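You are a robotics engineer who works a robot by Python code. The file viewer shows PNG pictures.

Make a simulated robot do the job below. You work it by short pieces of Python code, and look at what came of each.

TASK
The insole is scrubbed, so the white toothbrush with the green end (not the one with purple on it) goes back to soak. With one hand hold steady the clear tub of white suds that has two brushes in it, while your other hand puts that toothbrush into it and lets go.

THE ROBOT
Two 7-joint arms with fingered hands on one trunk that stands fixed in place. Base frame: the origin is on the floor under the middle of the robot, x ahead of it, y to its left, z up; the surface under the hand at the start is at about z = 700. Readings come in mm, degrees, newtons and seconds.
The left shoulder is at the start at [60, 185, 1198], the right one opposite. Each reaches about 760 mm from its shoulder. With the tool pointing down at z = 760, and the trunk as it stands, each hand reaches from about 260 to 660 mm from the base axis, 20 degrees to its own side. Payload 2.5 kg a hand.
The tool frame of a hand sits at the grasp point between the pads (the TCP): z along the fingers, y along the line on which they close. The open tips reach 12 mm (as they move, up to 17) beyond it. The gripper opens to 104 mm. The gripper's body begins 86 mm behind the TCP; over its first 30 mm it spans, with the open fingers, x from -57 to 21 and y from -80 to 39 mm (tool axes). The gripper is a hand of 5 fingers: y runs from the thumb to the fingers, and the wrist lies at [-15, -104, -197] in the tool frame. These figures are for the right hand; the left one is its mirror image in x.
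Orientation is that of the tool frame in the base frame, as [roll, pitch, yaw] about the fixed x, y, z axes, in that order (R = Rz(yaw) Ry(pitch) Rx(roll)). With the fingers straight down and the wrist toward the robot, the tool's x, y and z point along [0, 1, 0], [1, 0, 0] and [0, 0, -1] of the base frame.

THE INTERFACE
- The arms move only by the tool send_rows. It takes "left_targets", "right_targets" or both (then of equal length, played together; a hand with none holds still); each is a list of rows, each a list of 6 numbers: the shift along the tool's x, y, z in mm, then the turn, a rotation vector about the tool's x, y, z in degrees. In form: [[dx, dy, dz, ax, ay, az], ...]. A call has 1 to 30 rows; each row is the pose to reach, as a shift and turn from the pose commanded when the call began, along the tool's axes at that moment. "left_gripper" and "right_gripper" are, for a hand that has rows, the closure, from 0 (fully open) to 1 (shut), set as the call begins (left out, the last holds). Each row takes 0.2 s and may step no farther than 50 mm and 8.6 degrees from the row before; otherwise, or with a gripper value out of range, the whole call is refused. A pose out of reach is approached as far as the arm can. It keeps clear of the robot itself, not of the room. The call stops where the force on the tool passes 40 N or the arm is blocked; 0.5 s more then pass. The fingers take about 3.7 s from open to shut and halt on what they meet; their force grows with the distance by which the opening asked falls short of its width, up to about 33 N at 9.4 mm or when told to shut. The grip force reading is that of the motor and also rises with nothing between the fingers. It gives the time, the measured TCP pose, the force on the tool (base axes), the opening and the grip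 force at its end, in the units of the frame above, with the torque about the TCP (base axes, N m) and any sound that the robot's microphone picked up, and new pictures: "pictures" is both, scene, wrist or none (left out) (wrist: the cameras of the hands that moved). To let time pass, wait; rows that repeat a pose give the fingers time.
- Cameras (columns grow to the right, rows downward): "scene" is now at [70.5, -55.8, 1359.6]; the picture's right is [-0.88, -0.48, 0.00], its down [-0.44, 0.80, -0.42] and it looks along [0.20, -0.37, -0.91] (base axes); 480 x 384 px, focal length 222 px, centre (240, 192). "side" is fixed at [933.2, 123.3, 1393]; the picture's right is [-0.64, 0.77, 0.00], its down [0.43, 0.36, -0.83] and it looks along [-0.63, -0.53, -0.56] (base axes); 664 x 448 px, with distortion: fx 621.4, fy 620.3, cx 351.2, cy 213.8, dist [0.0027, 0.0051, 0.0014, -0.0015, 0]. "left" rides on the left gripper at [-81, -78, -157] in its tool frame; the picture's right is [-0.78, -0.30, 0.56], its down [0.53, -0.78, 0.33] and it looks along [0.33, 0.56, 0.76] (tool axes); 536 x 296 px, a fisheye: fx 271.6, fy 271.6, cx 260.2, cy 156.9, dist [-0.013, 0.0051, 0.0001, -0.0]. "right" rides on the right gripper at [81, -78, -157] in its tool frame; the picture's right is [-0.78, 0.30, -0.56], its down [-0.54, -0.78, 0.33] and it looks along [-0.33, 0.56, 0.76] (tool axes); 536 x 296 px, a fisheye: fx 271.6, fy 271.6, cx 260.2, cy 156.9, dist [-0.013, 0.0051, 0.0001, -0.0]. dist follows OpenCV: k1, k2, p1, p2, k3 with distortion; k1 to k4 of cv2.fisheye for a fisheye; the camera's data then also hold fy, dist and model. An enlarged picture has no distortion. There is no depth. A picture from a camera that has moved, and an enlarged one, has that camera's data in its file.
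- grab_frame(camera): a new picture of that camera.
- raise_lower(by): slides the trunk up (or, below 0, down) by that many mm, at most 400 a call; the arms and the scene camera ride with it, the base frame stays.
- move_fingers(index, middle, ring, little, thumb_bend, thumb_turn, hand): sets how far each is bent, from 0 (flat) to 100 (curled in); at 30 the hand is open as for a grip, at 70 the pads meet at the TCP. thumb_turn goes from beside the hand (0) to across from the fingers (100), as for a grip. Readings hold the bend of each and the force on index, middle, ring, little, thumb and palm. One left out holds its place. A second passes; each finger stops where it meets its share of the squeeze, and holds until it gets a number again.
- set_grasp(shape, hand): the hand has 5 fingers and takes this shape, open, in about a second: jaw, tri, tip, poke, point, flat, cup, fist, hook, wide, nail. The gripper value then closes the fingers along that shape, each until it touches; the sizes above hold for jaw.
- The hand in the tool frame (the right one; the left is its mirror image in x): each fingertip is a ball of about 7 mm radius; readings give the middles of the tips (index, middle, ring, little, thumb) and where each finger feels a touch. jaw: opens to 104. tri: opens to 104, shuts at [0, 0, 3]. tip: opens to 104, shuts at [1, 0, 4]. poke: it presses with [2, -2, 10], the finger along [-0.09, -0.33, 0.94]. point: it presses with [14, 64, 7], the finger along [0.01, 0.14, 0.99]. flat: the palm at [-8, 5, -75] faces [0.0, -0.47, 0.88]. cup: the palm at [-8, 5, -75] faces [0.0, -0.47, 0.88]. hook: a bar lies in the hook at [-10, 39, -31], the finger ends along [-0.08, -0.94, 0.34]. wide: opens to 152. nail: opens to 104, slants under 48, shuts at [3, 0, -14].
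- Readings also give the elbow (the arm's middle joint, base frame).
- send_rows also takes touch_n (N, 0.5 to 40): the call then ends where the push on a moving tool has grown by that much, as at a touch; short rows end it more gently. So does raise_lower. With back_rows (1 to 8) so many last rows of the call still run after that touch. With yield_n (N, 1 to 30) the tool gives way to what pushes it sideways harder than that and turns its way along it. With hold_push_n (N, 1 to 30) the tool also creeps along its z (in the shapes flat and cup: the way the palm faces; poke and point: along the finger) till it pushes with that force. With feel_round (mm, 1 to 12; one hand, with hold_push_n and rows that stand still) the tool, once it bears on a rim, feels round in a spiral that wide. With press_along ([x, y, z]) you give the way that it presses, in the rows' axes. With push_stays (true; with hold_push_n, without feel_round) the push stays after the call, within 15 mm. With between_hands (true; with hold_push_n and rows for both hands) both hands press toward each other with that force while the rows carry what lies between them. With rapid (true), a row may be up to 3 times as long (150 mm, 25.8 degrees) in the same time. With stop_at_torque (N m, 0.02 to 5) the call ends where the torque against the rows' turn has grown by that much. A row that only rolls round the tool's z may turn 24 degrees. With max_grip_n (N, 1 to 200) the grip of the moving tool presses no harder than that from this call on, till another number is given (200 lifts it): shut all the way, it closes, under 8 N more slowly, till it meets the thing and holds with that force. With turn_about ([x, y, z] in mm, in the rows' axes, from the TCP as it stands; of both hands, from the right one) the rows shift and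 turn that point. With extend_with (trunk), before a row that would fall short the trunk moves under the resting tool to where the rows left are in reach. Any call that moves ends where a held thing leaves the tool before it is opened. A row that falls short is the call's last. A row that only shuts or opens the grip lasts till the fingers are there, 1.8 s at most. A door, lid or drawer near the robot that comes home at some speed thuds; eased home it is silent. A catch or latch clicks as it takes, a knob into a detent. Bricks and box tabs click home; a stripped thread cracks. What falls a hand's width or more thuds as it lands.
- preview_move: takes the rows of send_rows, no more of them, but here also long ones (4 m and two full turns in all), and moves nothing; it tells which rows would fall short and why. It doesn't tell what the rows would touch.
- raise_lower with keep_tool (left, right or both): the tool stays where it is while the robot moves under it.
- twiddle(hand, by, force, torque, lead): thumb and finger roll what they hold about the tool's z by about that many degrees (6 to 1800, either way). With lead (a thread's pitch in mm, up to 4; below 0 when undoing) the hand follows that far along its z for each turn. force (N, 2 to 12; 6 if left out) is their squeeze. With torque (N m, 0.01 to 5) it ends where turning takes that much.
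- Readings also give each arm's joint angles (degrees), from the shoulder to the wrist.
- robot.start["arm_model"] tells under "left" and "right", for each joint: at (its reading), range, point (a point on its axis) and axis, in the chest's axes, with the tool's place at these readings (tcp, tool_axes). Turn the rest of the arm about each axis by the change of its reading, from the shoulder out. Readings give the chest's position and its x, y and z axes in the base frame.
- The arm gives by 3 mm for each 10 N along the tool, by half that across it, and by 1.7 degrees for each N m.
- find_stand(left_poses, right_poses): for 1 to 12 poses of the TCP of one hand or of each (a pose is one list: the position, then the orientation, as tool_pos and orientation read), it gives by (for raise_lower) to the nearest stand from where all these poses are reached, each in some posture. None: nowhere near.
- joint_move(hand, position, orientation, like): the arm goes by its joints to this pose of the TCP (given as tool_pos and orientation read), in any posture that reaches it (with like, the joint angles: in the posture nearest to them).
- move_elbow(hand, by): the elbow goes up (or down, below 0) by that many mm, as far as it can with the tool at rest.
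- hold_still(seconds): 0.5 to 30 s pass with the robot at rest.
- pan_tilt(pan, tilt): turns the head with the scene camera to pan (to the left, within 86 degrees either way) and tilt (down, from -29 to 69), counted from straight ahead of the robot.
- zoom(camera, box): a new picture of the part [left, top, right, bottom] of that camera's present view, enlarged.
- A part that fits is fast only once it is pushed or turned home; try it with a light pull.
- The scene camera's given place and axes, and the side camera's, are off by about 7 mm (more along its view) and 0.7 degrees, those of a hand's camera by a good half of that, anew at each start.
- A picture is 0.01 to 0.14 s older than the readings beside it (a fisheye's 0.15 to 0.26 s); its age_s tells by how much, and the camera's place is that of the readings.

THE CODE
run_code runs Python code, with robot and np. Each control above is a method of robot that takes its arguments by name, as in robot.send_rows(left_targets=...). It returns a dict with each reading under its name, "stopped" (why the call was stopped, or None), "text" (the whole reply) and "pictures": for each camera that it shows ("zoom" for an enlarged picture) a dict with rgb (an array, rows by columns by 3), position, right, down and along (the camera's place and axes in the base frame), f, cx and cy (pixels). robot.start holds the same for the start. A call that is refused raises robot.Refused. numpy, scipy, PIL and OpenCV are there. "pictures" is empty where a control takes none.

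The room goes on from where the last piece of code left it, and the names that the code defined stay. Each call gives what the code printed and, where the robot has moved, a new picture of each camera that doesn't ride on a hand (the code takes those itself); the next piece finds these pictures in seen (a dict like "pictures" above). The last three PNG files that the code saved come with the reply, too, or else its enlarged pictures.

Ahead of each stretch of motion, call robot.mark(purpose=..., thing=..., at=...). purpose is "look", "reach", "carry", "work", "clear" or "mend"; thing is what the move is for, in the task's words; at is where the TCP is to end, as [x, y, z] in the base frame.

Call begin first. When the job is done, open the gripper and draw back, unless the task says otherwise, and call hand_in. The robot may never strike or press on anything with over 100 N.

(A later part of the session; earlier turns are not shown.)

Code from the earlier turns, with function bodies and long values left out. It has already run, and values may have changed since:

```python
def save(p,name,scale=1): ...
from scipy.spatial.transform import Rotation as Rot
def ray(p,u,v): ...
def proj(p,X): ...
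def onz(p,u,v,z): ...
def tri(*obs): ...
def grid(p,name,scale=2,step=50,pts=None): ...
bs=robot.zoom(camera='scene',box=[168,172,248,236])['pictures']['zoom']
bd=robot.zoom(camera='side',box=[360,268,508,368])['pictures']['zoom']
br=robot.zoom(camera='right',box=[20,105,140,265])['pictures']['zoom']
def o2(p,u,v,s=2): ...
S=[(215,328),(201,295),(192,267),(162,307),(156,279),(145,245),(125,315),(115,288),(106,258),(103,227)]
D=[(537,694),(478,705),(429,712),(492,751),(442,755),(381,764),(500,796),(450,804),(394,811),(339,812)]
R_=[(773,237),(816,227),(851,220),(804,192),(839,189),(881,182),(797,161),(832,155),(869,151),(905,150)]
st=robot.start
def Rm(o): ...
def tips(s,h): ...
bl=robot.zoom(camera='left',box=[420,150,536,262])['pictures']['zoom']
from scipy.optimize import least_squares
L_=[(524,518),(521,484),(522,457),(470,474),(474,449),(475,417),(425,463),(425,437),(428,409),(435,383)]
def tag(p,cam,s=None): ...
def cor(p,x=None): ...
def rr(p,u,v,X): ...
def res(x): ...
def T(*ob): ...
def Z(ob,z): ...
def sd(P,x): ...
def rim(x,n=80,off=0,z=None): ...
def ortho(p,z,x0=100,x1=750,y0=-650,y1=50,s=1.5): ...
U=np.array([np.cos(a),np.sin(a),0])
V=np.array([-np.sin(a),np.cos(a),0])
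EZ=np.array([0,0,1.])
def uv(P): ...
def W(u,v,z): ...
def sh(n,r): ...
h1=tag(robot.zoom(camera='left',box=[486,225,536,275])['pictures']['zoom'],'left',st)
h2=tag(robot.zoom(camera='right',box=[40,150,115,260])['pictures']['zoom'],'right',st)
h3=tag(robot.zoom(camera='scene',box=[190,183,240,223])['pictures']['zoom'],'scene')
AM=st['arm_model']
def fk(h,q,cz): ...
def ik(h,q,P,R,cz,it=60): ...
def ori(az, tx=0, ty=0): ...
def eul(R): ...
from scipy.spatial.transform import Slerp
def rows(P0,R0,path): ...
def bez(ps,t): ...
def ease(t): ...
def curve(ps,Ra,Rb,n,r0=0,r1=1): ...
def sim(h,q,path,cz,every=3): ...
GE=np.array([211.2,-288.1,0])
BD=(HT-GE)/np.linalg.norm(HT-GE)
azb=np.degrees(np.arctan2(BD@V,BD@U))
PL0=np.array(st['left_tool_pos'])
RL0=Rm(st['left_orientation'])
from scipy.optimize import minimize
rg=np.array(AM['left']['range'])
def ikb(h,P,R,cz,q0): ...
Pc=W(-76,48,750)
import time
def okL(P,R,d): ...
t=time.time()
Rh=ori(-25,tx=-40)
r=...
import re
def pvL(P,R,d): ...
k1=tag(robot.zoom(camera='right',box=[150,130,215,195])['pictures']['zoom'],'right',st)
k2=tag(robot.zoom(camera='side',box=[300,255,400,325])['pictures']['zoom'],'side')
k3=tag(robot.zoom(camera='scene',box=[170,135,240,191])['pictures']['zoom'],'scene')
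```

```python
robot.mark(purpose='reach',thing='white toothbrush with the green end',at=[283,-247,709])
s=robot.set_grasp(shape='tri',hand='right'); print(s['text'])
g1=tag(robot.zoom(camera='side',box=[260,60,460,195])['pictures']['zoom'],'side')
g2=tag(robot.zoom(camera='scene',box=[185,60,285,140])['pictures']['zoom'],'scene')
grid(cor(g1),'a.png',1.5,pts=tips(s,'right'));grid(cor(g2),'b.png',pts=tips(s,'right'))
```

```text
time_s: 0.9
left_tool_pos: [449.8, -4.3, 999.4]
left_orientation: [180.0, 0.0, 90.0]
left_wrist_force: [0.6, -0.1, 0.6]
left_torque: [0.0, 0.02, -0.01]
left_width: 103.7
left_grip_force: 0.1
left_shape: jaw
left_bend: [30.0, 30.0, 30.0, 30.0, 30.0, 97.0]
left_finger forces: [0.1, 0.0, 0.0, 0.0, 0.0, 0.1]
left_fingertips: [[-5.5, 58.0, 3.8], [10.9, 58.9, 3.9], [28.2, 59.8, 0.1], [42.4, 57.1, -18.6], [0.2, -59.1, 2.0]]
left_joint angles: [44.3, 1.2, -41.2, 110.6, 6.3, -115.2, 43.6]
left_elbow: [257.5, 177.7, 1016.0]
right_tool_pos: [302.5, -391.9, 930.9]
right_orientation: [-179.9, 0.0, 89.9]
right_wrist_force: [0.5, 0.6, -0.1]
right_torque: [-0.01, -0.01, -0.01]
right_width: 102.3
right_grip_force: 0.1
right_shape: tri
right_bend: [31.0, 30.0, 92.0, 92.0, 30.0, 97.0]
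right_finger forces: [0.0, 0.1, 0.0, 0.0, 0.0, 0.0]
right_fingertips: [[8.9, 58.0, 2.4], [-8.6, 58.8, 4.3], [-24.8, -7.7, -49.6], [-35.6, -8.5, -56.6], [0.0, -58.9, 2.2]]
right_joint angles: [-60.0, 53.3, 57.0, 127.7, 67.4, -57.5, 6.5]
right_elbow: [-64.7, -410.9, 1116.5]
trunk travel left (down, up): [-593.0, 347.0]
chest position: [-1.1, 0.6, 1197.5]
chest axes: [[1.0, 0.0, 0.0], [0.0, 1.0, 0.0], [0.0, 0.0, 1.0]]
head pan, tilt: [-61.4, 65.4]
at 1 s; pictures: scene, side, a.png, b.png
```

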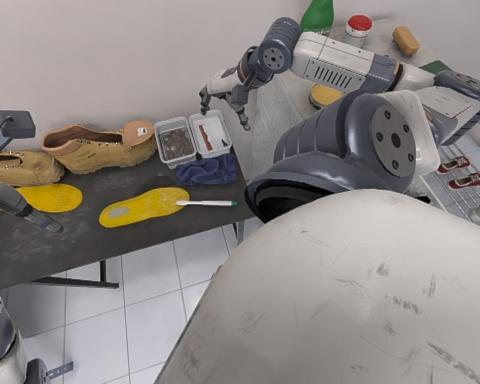

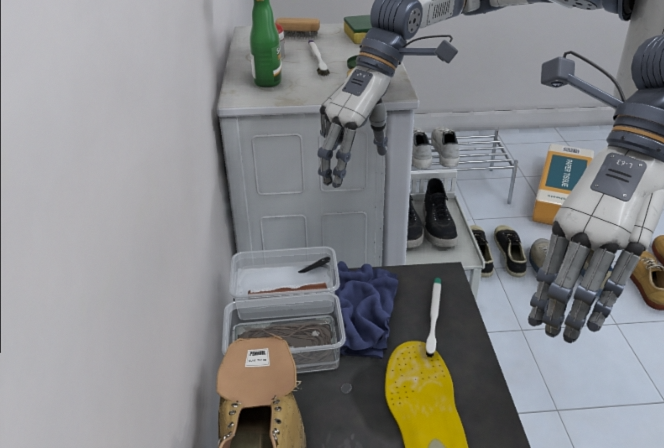

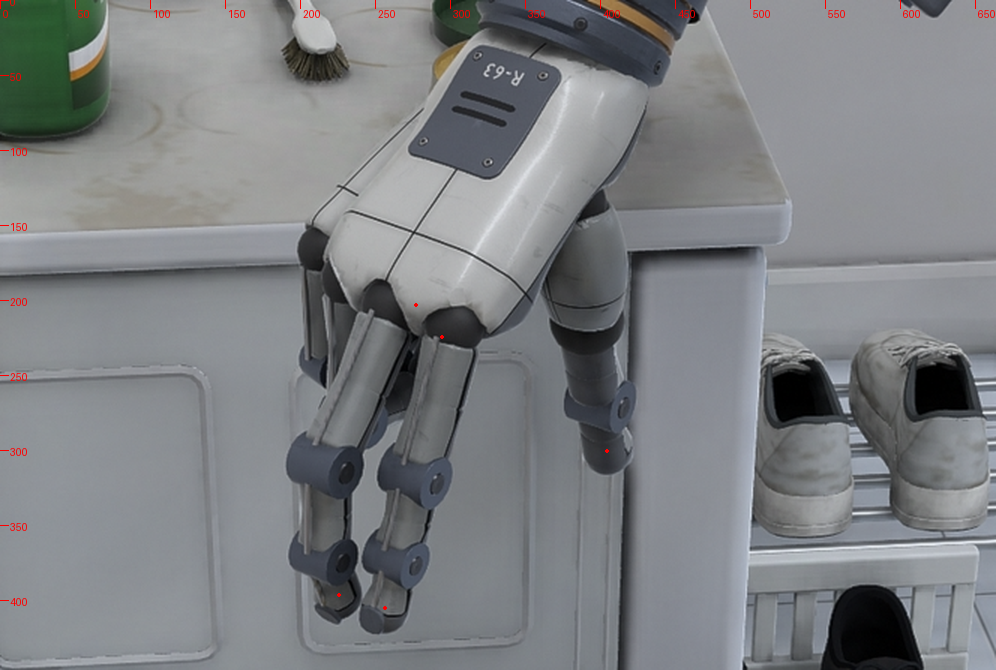

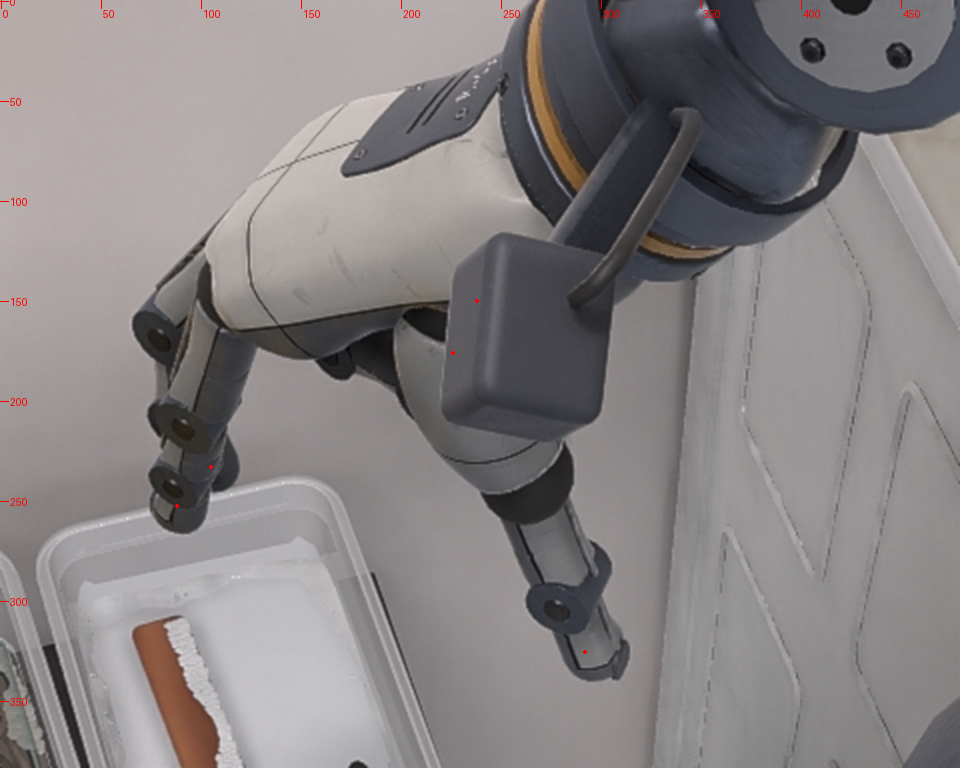

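```python
def dcab(P):
    q=uv(P); d=np.stack([np.maximum(-250-q[...,0],0),np.maximum(q[...,1]+187,0),np.maximum(q[...,2]-958,0)],-1); return np.linalg.norm(d,axis=-1)
def swivel(Wr,cz,angs):
    Sh=np.array([59,-184.5,cz]);d=Wr-Sh;L=np.linalg.norm(d);d/=L;l1,l2=271,261
    a=(l1**2-l2**2+L**2)/(2*L);r=np.sqrt(max(l1**2-a*a,0))
    out=np.cross(d,EZ);out/=np.linalg.norm(out);up=np.cross(out,d);res=[]
    for g in np.radians(angs):
        El=Sh+a*d+r*(np.cos(g)*out+np.sin(g)*up);t=np.linspace(0,1,15)[:,None]
        res.append((dcab(El),dcab(El+(Wr-El)*t).min(),El))
    return res
P0=np.array(s['right_tool_pos']);R0=Rm(s['right_orientation'])
Rg=ori(azb+90,ty=-10);Pg=GE+BD*83+EZ*709
path=curve([P0,Pg+EZ*170,Pg+EZ*45],R0,Rg,20)
for P,R in path[::2]+[(Pg,Rg)]:
    r=swivel(P+R@[-15,-104,-197],1197.5,np.arange(-90,91,10)); print(uv(P).round(0),round(min(x[0] for x in r)),round(min(x[1] for x in r)))
rw=rows(P0,R0,path);print(np.abs(np.diff(np.array([[0]*6]+rw),axis=0)).max(0))
print(robot.preview_move(right_targets=rw)['text'])
```

```text
[-130.  -23.  928.] 138 99
[-146.  -10.  919.] 147 101
[-165.    5.  907.] 156 102
[-184.   20.  891.] 157 98
[-201.   34.  871.] 150 91
[-216.   46.  849.] 135 82
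[-226.   54.  826.] 118 74
[-233.   59.  802.] 102 67
[-236.   62.  780.] 88 63
[-237.   63.  761.] 78 63
[-237.   63.  709.] 69 60
[12.26  1.65 12.04  0.66  0.38  7.47]
every row is in reach
right fingertips at the last pose, as now bent (base frame): [[247.0, -200.0, 750.0], [262.0, -190.0, 752.0], [301.0, -245.0, 808.0], [310.0, -240.0, 816.0], [313.0, -297.0, 752.0]]
at 1 s; pictures: scene, side
```

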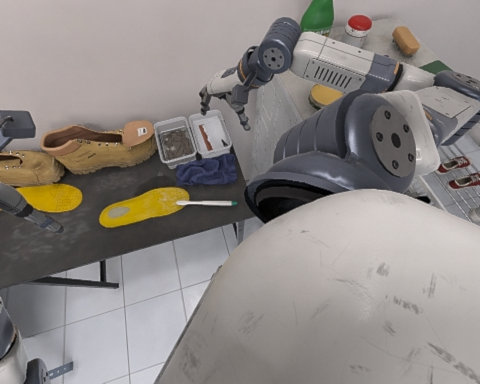

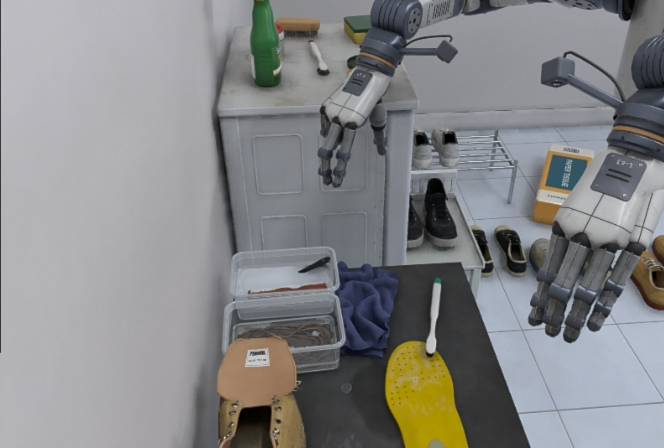

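```python
def show(s,hs=('left','right')):
    print('t',s['time_s'],'stopped',s['stopped'],'chest',s['chest position'])
    for h in hs:
        print(h,'pos',s[h+'_tool_pos'],'uv',uv(s[h+'_tool_pos']),'ori',s[h+'_orientation'],'F',s[h+'_wrist_force'],'T',s[h+'_torque'],'w',s[h+'_width'],'g',s[h+'_grip_force'],'ff',s[h+'_finger forces'])
        print('  q',s[h+'_joint angles'],'elbow',uv(s[h+'_elbow']),'dcab',dcab(np.array(s[h+'_elbow'])).round(0)); print('  tips',s[h+'_fingertips'])
    for k in s:
        if k not in st and k!='pictures': print('  ',k,s[k])
def pose(s,h): return np.array(s[h+'_tool_pos']),Rm(s[h+'_orientation'])
path=curve([P0,Pg+EZ*170,Pg+EZ*35],R0,Rg,20)
s=robot.send_rows(right_targets=rows(P0,R0,path),right_gripper=0.68);show(s,['right'])
CR=path[-1];print(CR[0],eul(CR[1]))
print(tips(s,'right'))
line=[GE+BD*t+EZ*(706+t*.05) for t in range(0,190,10)]
g1=tag(robot.zoom(camera='side',box=[350,240,520,370])['pictures']['zoom'],'side')
g2=tag(robot.zoom(camera='right',box=[150,100,350,290])['pictures']['zoom'],'right',s)
grid(cor(g1),'a.png',1.5,pts=np.vstack([tips(s,'right'),line]));grid(cor(g2),'b.png',pts=np.vstack([tips(s,'right'),line]))
```

```text
t 5.3 stopped None chest [-1.0, 0.6, 1197.6]
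right pos [283.0, -243.7, 744.8] uv [-239.62   65.29  744.8 ] ori [-179.7, 10.1, -149.7] F [-0.5, 0.3, -0.5] T [0.0, -0.03, -0.01] w 32.3 g 0.0 ff [0.1, 0.1, 0.0, 0.0, 0.0, 0.1]
  q [-1.9, 50.5, -18.6, 92.1, 86.6, -80.4, -118.3] elbow [-293.21 -188.49 1019.5 ] dcab 75.0
  tips [[8.3, 24.2, 4.2], [-9.2, 24.4, 3.3], [-25.0, -6.7, -54.3], [-36.4, -8.1, -62.3], [-0.5, -25.6, 3.0]]
   right joints allow a turn about the tool's z of [130.0, -170.0]
[ 283.11 -246.66  744.  ] [-180.     10.   -150.05]
[[ 264.4  -226.56  739.08]
 [ 279.04 -217.78  743.04]
 [ 299.26 -241.63  802.68]
 [ 308.42 -237.85  812.56]
 [ 296.78 -265.31  742.07]]
at 5 s; pictures: scene, side, a.png, b.png
```

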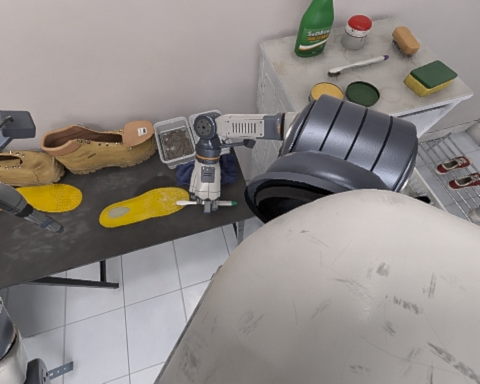

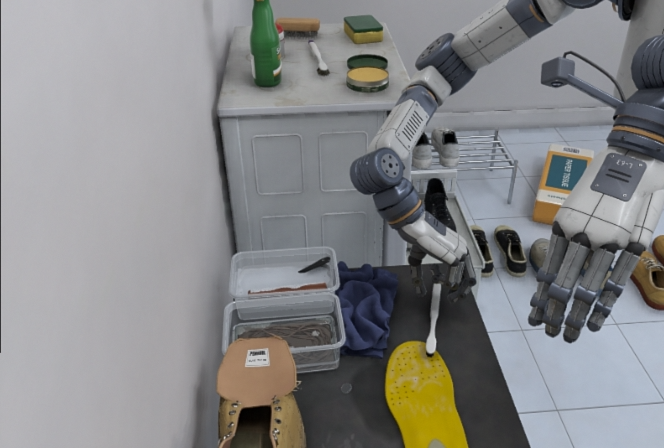

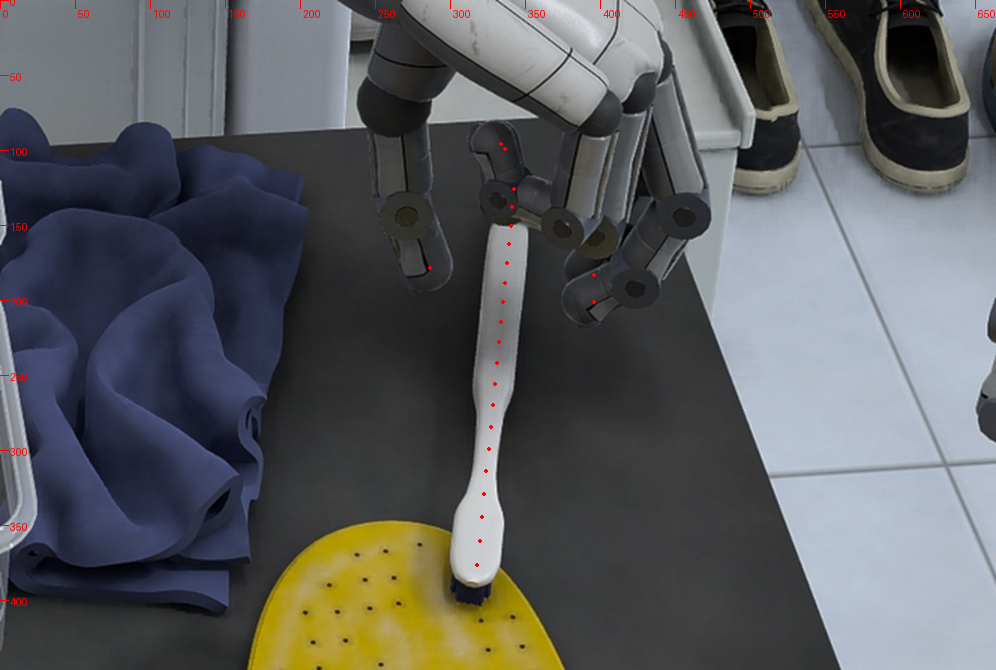

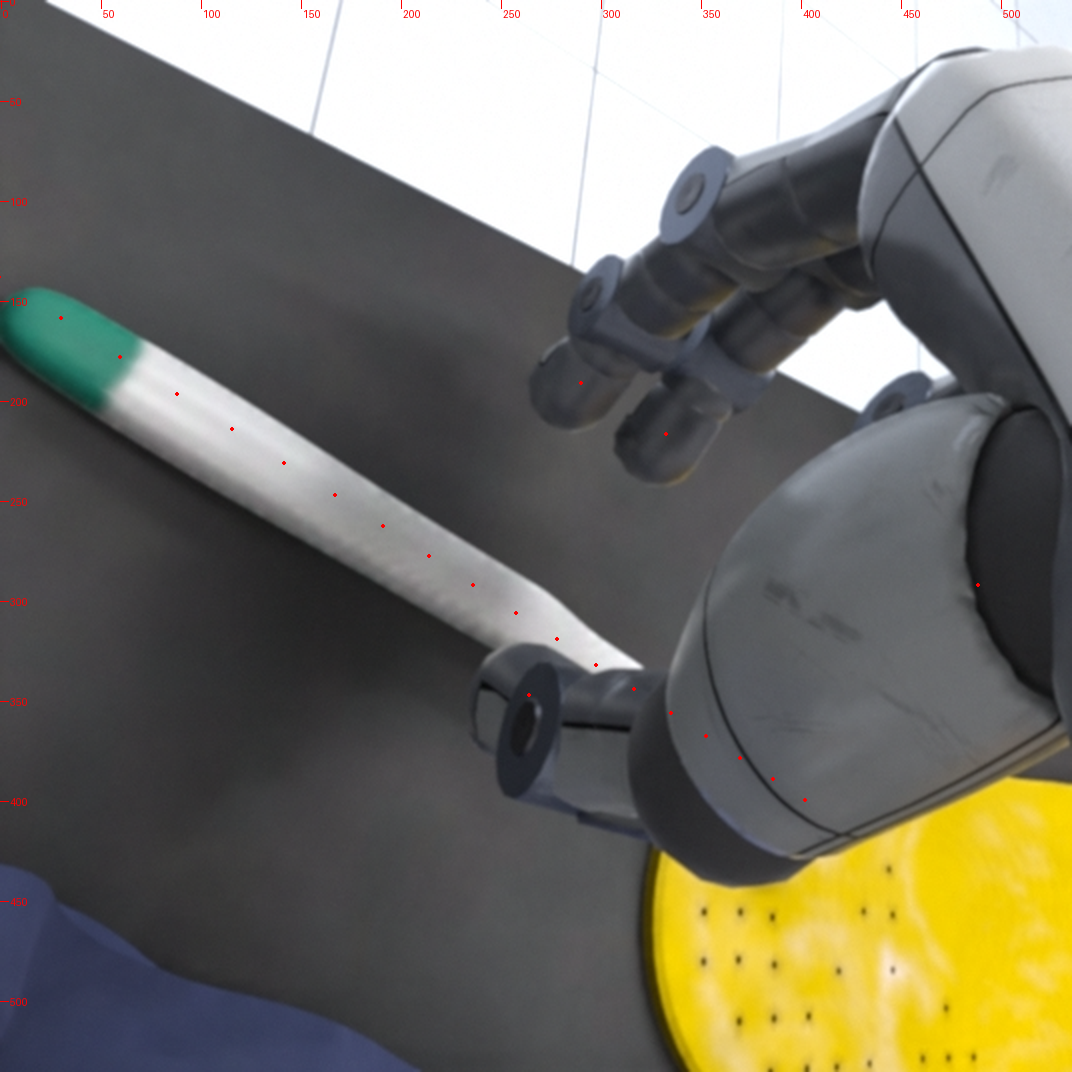

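```python
H=np.array([T(o2(bs,*a),o2(bd,*b),o2(br,*c),o2(bl,*d))[0] for a,b,c,d in zip(S,D,R_,L_)])
print(proj(cor(g2),H)*2+.5)
g3=tag(robot.zoom(camera='right',box=[130,100,350,296])['pictures']['zoom'],'right',s)
print(g3['position'],g2['position'])
grid(cor(g3),'a.png',pts=np.vstack([H,[[227.2,-279.16,706.88]]]))
g4=tag(robot.zoom(camera='scene',box=[170,170,250,234])['pictures']['zoom'],'scene');grid(cor(g4),'b.png',pts=tips(s,'right'))
BN=np.cross(EZ,BD)
# edge rays of the handle near s=80 in the cross-section plane
for n,ob in [('g2',o2(g2,470,543)),('g2',o2(g2,430,612)),('h3',o2(h3,400,346)),('h3',o2(h3,400,425)),('h2',o2(h2,590,370)),('h2',o2(h2,692,375)),('bd',o2(bd,636,345)),('bd',o2(bd,707,352)),('h1',o2(h1,800,484)),('h1',o2(h1,765,567))]:
    o,d=ray(cor(ob[0]),*ob[1:]);P=Z(ob,706);print(n,'s',round((P-GE)@BD,1),'n',round((P-GE)@BN,2),'dn/dz',round(d@BN/d[2],2))
```

```text
[[ 683.53  848.02]
 [ 685.24  907.23]
 [ 685.18  957.39]
 [ 723.44  908.67]
 [ 720.18  956.32]
 [ 719.97 1018.2 ]
 [ 755.18  914.71]
 [ 756.25  962.41]
 [ 754.9  1016.09]
 [ 750.18 1069.88]]
[ 228.4 -366.5  886.5] [ 228.4 -366.5  886.5]
g2 s 89.2 n 8.22 dn/dz -0.48
g2 s 87.0 n -6.45 dn/dz -0.4
h3 s 83.3 n -8.02 dn/dz 0.42
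h3 s 82.8 n 5.89 dn/dz 0.4
h2 s 80.4 n 6.34 dn/dz -0.09
h2 s 79.3 n -6.46 dn/dz -0.05
bd s 77.6 n -6.79 dn/dz 0.01
bd s 77.2 n 5.99 dn/dz -0.01
h1 s 84.8 n -7.2 dn/dz 0.22
h1 s 83.4 n 7.43 dn/dz 0.19
at 5 s; pictures: a.png, b.png
```

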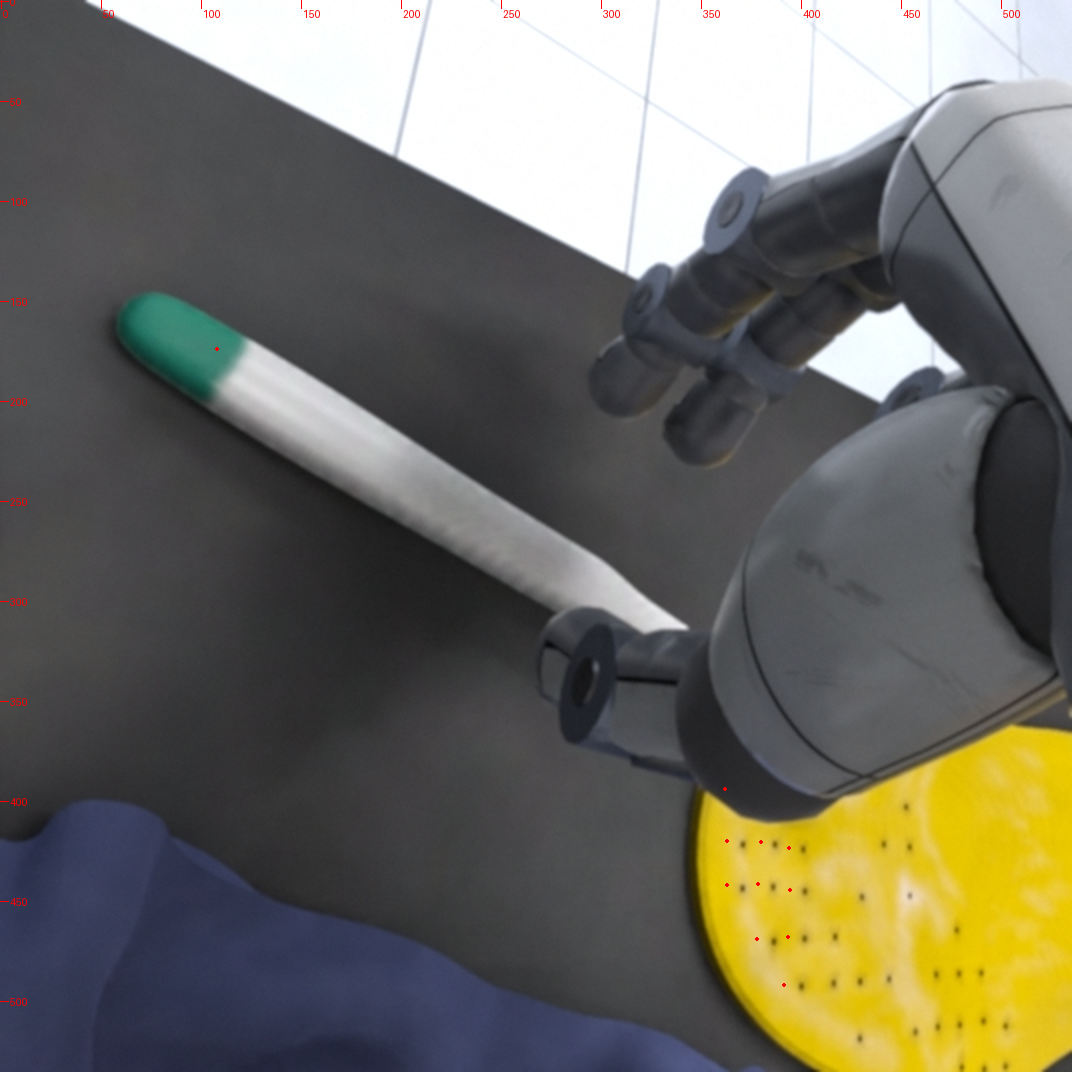

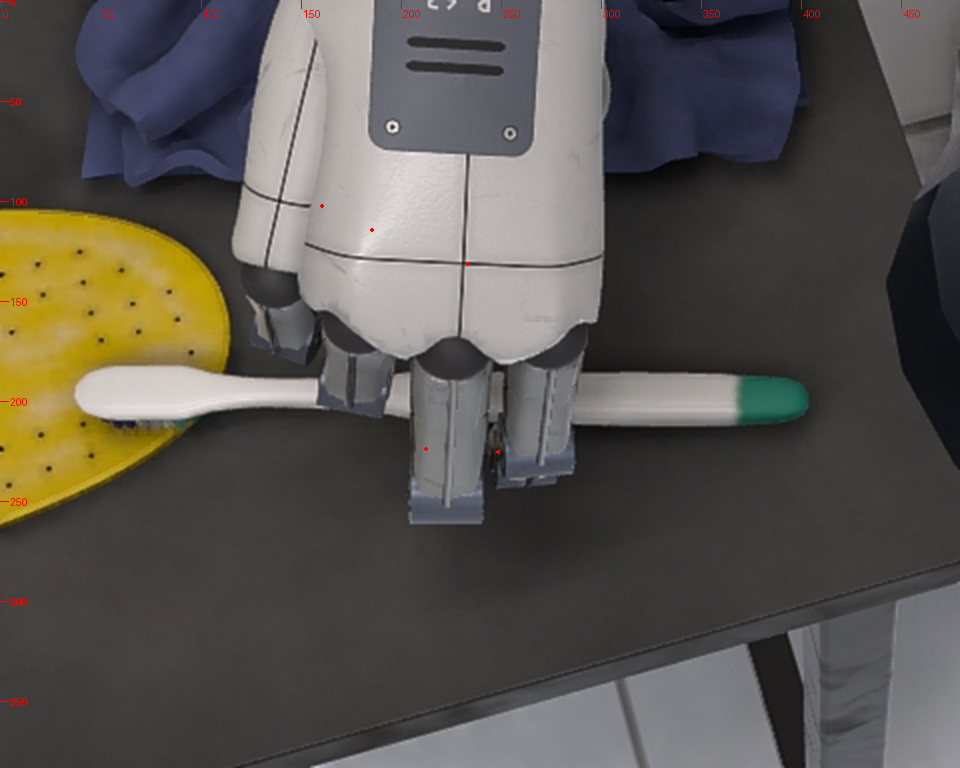

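```python
Rg2=ori(azb+90,ty=-7.5);Pg2=Pg-BN*0.8+BD*0.5
sl=Slerp([0,1],Rot.from_matrix([Rg,Rg2]))
zs_=[739,734,729,724,719,715,712.5,711,709.8,708.6,707.4,706.2,705]
path=[(np.r_[(Pg+(Pg2-Pg)*min(1,(i+1)/4))[:2],z],sl(min(1,(i+1)/5)).as_matrix()) for i,z in enumerate(zs_)]
s=robot.send_rows(right_targets=rows(*CR,path),touch_n=2.0);show(s,['right']);print(tips(s,'right'))
g1=tag(robot.zoom(camera='side',box=[380,270,500,360])['pictures']['zoom'],'side')
g2=tag(robot.zoom(camera='right',box=[190,120,320,250])['pictures']['zoom'],'right',s)
grid(cor(g1),'a.png',1.5,pts=tips(s,'right'));grid(cor(g2),'b.png',1.5,pts=tips(s,'right'))
```

```text
t 7.5 stopped stopped in row 8 (right hand): the force on the tool changed by as much as was asked; the commanded pose now lies on the row's line, as far along as the tool got chest [-1.1, 0.6, 1197.6]
right pos [284.5, -244.1, 713.5] uv [-238.26   66.03  713.5 ] ori [180.0, 7.6, -149.9] F [1.1, 0.2, 1.3] T [0.0, 0.03, -0.02] w 32.6 g 0.0 ff [0.8, 0.1, 0.1, 0.0, 0.0, 0.1]
  q [2.2, 46.0, -22.6, 83.7, 83.4, -80.7, -120.7] elbow [-289.07 -165.03 1006.6 ] dcab 66.0
  tips [[8.3, 24.2, 4.2], [-9.2, 24.4, 3.3], [-25.0, -6.7, -54.3], [-36.4, -8.1, -62.3], [-0.5, -25.6, 3.0]]
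   right_touch [[13.2, 24.3, 11.8], None, None, None, None]
   right joints allow a turn about the tool's z of [120.0, -170.0]
   stopped in row 8 (right hand) the force on the tool changed by as much as was asked; the commanded pose now lies on the row's line, as far along as the tool got
[[ 265.73 -227.01  708.24]
 [ 280.53 -218.2   711.45]
 [ 303.09 -241.07  770.63]
 [ 312.65 -237.15  780.07]
 [ 298.11 -265.8   710.59]]
at 7 s; pictures: scene, side, a.png, b.png
```

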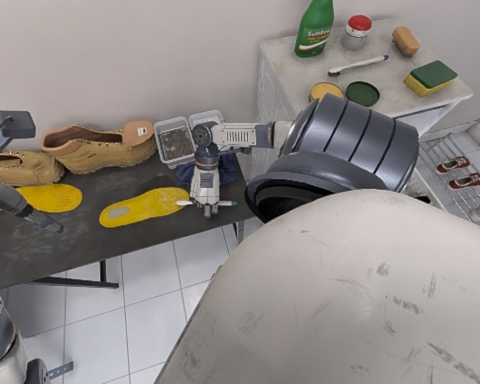

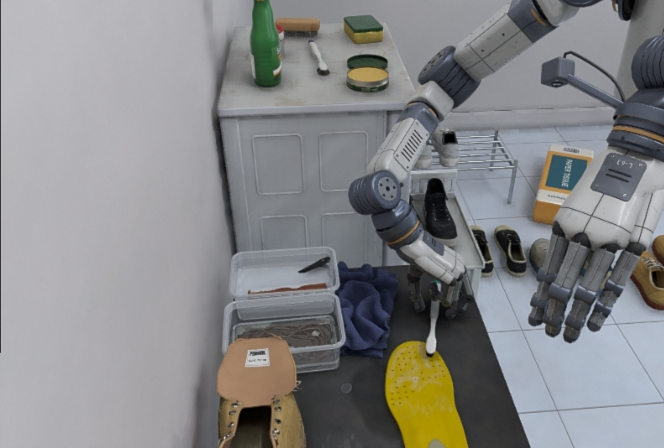

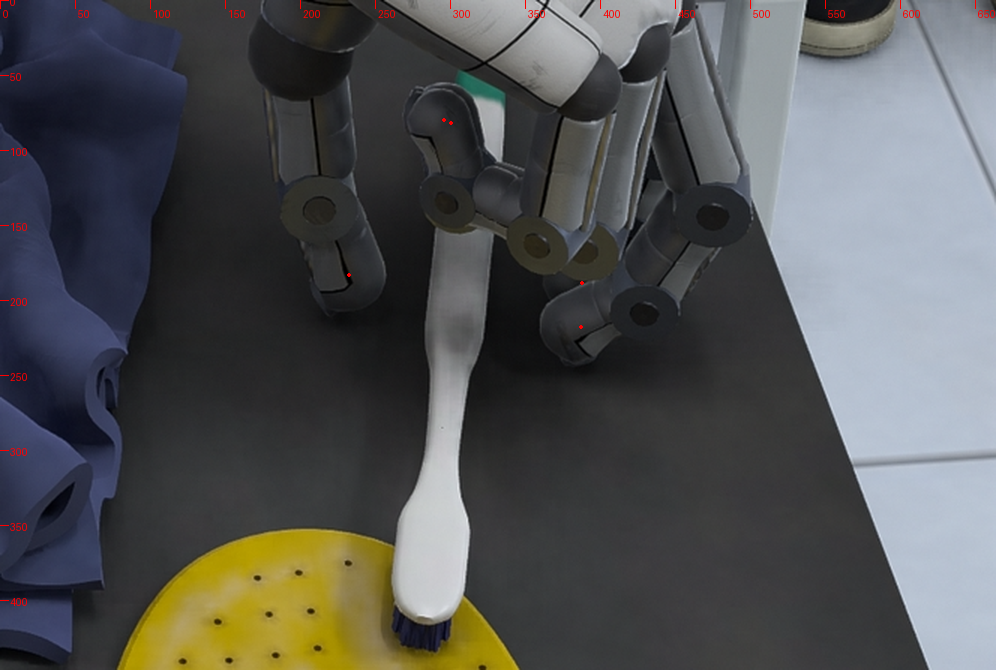

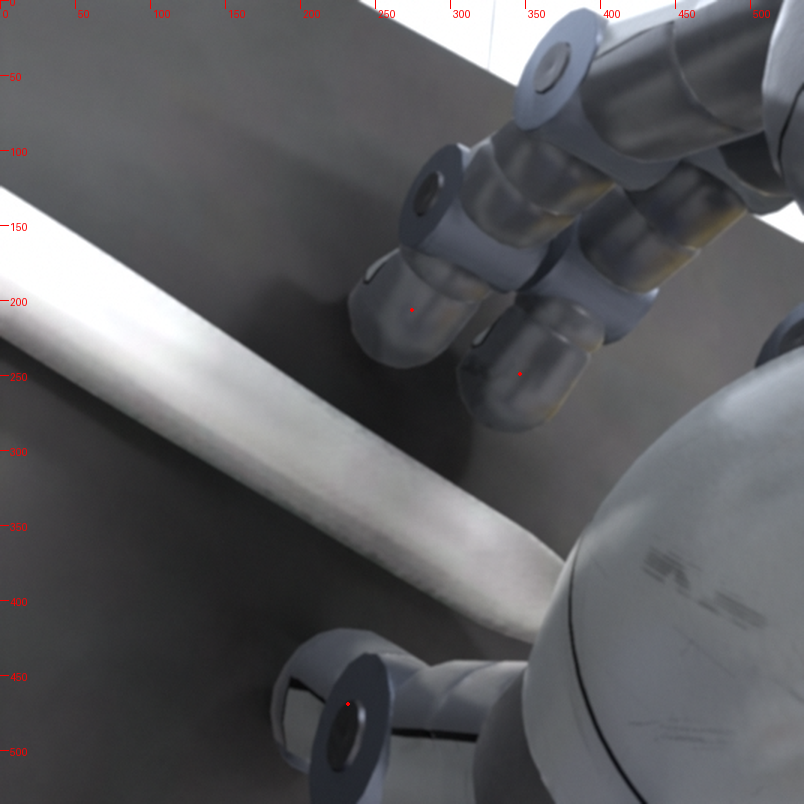

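```python
s=robot.send_rows(right_targets=[[0]*6]*2,right_gripper=1.0,max_grip_n=8,hold_push_n=1.5);show(s,['right']);print(tips(s,'right'))
g1=tag(robot.zoom(camera='side',box=[380,270,500,360])['pictures']['zoom'],'side')
g2=tag(robot.zoom(camera='right',box=[190,120,320,250])['pictures']['zoom'],'right',s)
grid(cor(g1),'a.png',1.5,pts=tips(s,'right'));grid(cor(g2),'b.png',1.5,pts=tips(s,'right'))
```

```text
t 9.5 stopped None chest [-1.2, 0.7, 1197.6]
right pos [284.1, -245.5, 713.6] uv [-237.58   64.75  713.6 ] ori [-180.0, 7.6, -150.1] F [0.1, 0.7, 1.7] T [0.01, -0.02, -0.01] w 4.7 g 7.8 ff [6.0, 3.4, 0.0, 0.0, 8.9, 0.0]
  q [2.0, 46.2, -22.4, 83.8, 83.5, -80.8, -120.8] elbow [-292.33 -165.24 1007.9 ] dcab 69.0
  tips [[9.3, 8.3, 4.7], [-9.2, 9.5, 3.5], [-24.2, -7.3, -61.8], [-35.2, -7.1, -67.9], [0.6, -13.4, 3.6]]
   left_mean force [-0.12, 0.01, -0.15]
   right_mean force [-0.24, 0.27, 1.76]
   right_touch [[10.6, 4.6, 6.0], [-9.1, 4.1, 3.4], None, None, [0.3, -7.5, 3.7]]
   right joints allow a turn about the tool's z of [120.0, -170.0]
[[ 272.51 -242.59  707.71]
 [ 287.67 -232.49  711.35]
 [ 301.45 -243.95  778.06]
 [ 310.1  -238.74  785.56]
 [ 290.68 -257.18  709.95]]
at 10 s; pictures: scene, side, a.png, b.png
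```

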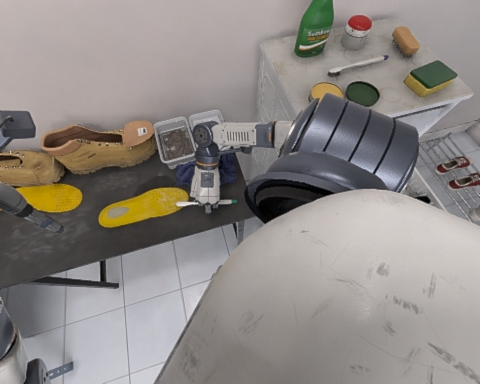

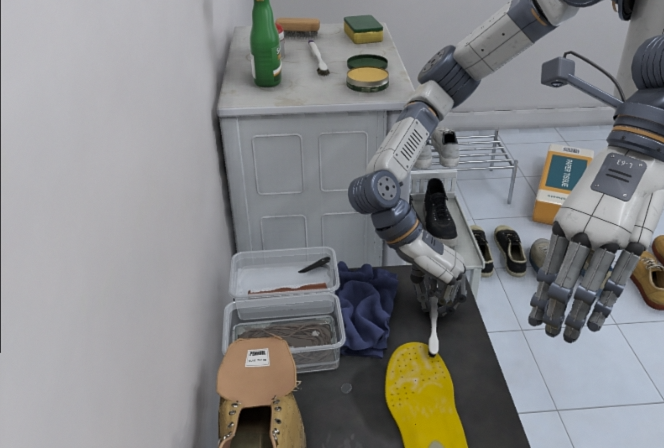

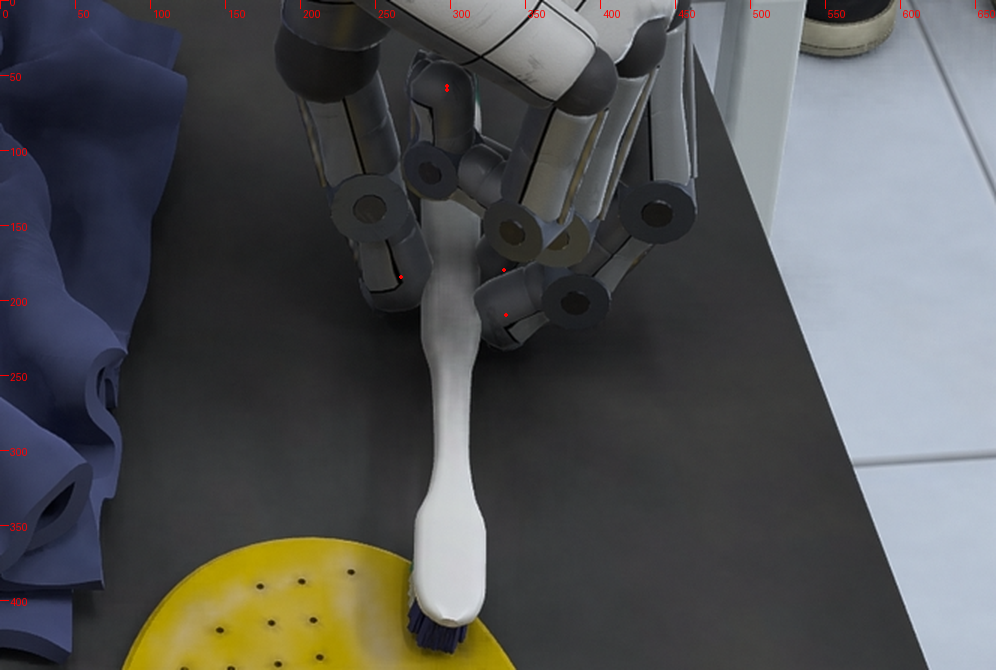

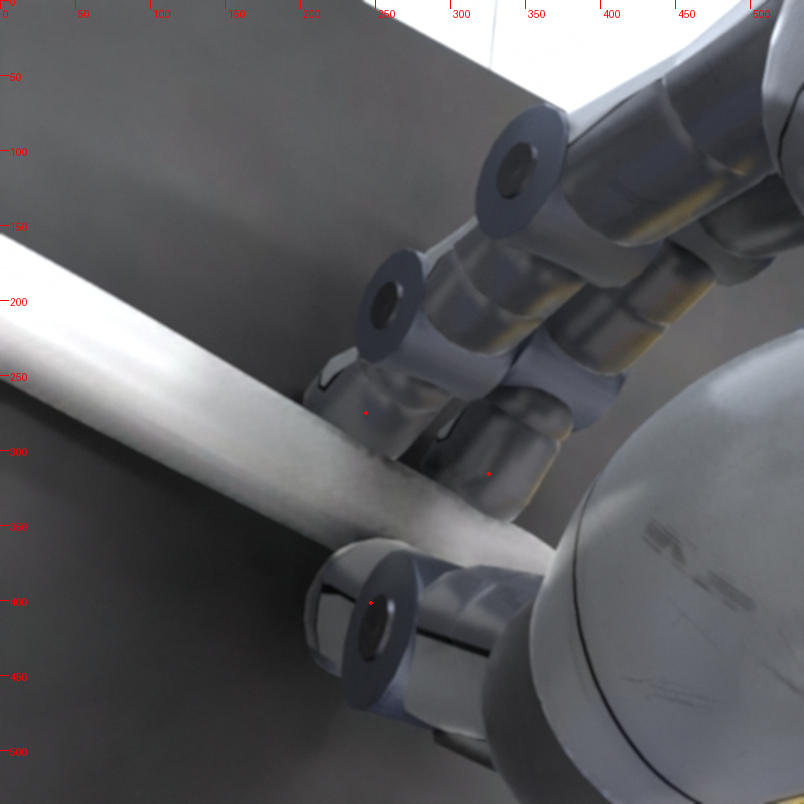

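```python
DZ=228
Rp=ori(90,ty=10,tx=18);Ph_=W(-32,-10,850)
Rh=ori(-28,tx=-32);PLpre=W(-150,88,800+DZ)
Pr0,Rr0=pose(s,'right');PL0,RL0=pose(s,'left')
n=22
pr_=[(Pr0+EZ*z,Rr0) for z in(4,11,21)]
sl=Slerp([0,1],Rot.from_matrix([Rr0,Rp]))
for i in range(1,n-2):
    t=i/(n-3); tt=.7*t+1.3*t*t-t**3
    pr_.append((bez([Pr0+EZ*21,Pr0+EZ*130,Ph_-U*100+V*30,Ph_],tt),sl(ease((t-.1)/.9)).as_matrix()))
pl_=[(PL0,RL0)]*6+curve([PL0,PLpre],RL0,Rh,n-6)
for (P,R),(Q,_) in list(zip(pr_,pl_))[::2]:
    r=swivel(P+R@[-15,-104,-197],1197.5,np.arange(-90,91,10))
    print(uv(P).round(0),'head',uv(P+R@[-105,4,12]).round(0),'cam',uv(P+R@[81,-78,-157]).round(0),round(min(x[1] for x in r)),'L',uv(Q).round(0))
rr_,rl_=rows(Pr0,Rr0,pr_),rows(PL0,RL0,pl_)
pv=robot.preview_move(right_targets=rr_,left_targets=rl_)['text'];print(pv)
assert 'every row' in pv
robot.mark(purpose='reach',thing='clear tub of white suds',at=[float(x) for x in PLpre.round(0)])
robot.set_grasp(shape='tip',hand='left')
robot.mark(purpose='carry',thing='white toothbrush with the green end',at=[float(x) for x in Ph_.round(0)])
s=robot.send_rows(right_targets=rr_,left_targets=rl_,left_gripper=0.68);show(s)
```

```text
[-238.   65.  718.] head [-212.  167.  720.] cam [-191.  -54.  863.] 63 L [-285.  354.  999.]
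[-238.   65.  735.] head [-212.  167.  737.] cam [-191.  -54.  880.] 64 L [-285.  354.  999.]
[-235.   64.  761.] head [-209.  166.  763.] cam [-189.  -55.  906.] 64 L [-285.  354.  999.]
[-226.   60.  788.] head [-190.  159.  785.] cam [-191.  -57.  937.] 65 L [-280.  344. 1000.]
[-209.   53.  811.] head [-159.  146.  804.] cam [-189.  -60.  966.] 67 L [-266.  317. 1003.]
[-183.   43.  828.] head [-119.  126.  815.] cam [-181.  -63.  990.] 66 L [-248.  281. 1007.]
[-152.   31.  840.] head [-74. 100. 821.] cam [-166.  -63. 1008.] 68 L [-228.  242. 1011.]
[-118.   18.  846.] head [-29.  71. 822.] cam [-146.  -60. 1020.] 70 L [-207.  200. 1016.]
[-85.   7. 849.] head [ 11.  42. 822.] cam [-124.  -54. 1028.] 79 L [-187.  160. 1020.]
[-58.  -2. 850.] head [ 42.  16. 820.] cam [-103.  -46. 1032.] 93 L [-169.  125. 1024.]
[-38.  -8. 850.] head [ 63.  -3. 820.] cam [ -87.  -39. 1034.] 107 L [-155.   98. 1027.]
every row is in reach
left fingertips at the last pose, as now bent (base frame): [[374.0, -339.0, 1056.0], [391.0, -335.0, 1056.0], [406.0, -329.0, 1060.0], [417.0, -312.0, 1074.0], [349.0, -243.0, 995.0]]
right fingertips at the last pose, as now bent (base frame): [[378.0, -430.0, 845.0], [392.0, -441.0, 842.0], [415.0, -455.0, 906.0], [425.0, -463.0, 910.0], [372.0, -451.0, 851.0]]
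t 15.4 stopped None chest [0.0, 0.4, 1198.5]
left pos [363.5, -288.3, 1028.3] uv [-150.61   88.68 1028.3 ] ori [147.9, 0.1, 18.2] F [0.6, 0.8, 0.4] T [0.05, 0.02, 0.0] w 30.4 g 0.1 ff [0.0, 0.1, 0.0, 0.0, 0.0, 0.0]
  q [62.8, -2.6, -76.5, 94.8, 35.8, -40.6, 28.3] elbow [-499.78  362.89 1079.2 ] dcab 616.0
  tips [[-0.1, 22.8, 4.3], [8.8, -3.5, -47.6], [25.1, -7.0, -54.7], [36.8, -8.6, -61.8], [0.4, -23.4, 2.6]]
right pos [381.6, -442.4, 849.6] uv [-31.04 -10.2  849.6 ] ori [-161.8, -10.0, 136.6] F [1.3, 0.2, -0.9] T [-0.03, 0.02, 0.01] w 4.9 g 7.9 ff [5.2, 3.6, 0.1, 0.0, 8.8, 0.1]
  q [30.0, 57.7, -17.2, 58.8, 79.0, -89.6, -62.8] elbow [-218.22 -146.96 1076.2 ] dcab 125.0
  tips [[9.3, 8.3, 4.7], [-9.2, 9.5, 3.5], [-24.5, -4.1, -64.5], [-37.1, -4.7, -71.7], [-1.3, -12.8, 2.7]]
   right_touch [[9.4, 2.6, 4.7], [-9.0, 4.0, 3.7], None, None, [0.0, -7.8, 4.3]]
   left joints allow a turn about the tool's z of [20.0, -30.0]
   right joints allow a turn about the tool's z of [90.0, -20.0]
at 15 s; pictures: scene, side
```

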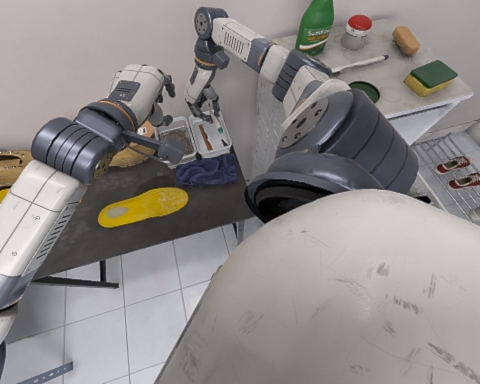

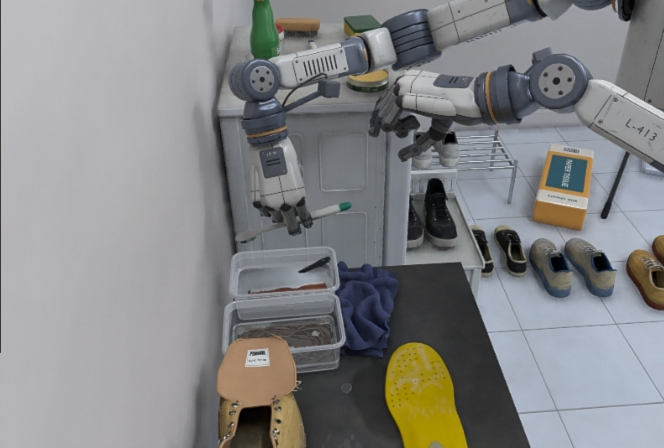

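```python
CR=pr_[-1];CL=pl_[-1]
robot.mark(purpose='reach',thing='clear tub of white suds',at=[float(x) for x in (PLpre-EZ*DZ).round(0)])
s=robot.move_elbow(hand='right',by=130);show(s,['right'])
m1=tag(robot.zoom(camera='side',box=[215,170,375,278])['pictures']['zoom'],'side')
m2=tag(robot.grab_frame(camera='right')['pictures']['right'],'right',s)
m3=tag(robot.grab_frame(camera='left')['pictures']['left'],'left',s)
grid(cor(m1),'a.png',2,pts=tips(s,'right'));grid(m2,'b.png');grid(m3,'c.png')
```

```text
t 18.7 stopped None chest [-0.7, 0.1, 1197.1]
right pos [382.1, -441.9, 850.0] uv [-31.02  -9.5  850.  ] ori [-161.8, -9.7, 136.7] F [0.0, 0.1, 0.1] T [-0.01, -0.01, -0.01] w 4.9 g 7.9 ff [5.2, 3.7, 0.1, 0.0, 9.0, 0.1]
  q [101.1, 63.2, -147.3, 58.8, 149.2, -57.6, -77.5] elbow [-181.56 -123.94 1207.  ] dcab 257.0
  tips [[9.3, 8.3, 4.7], [-9.2, 9.5, 3.5], [-24.5, -4.1, -64.5], [-37.1, -4.7, -71.7], [-1.3, -12.8, 2.7]]
   right_touch [[8.6, 3.1, 4.7], [-8.8, 4.1, 4.1], None, None, [-0.8, -8.2, 4.0]]
at 19 s; pictures: scene, side, a.png, b.png, c.png
```

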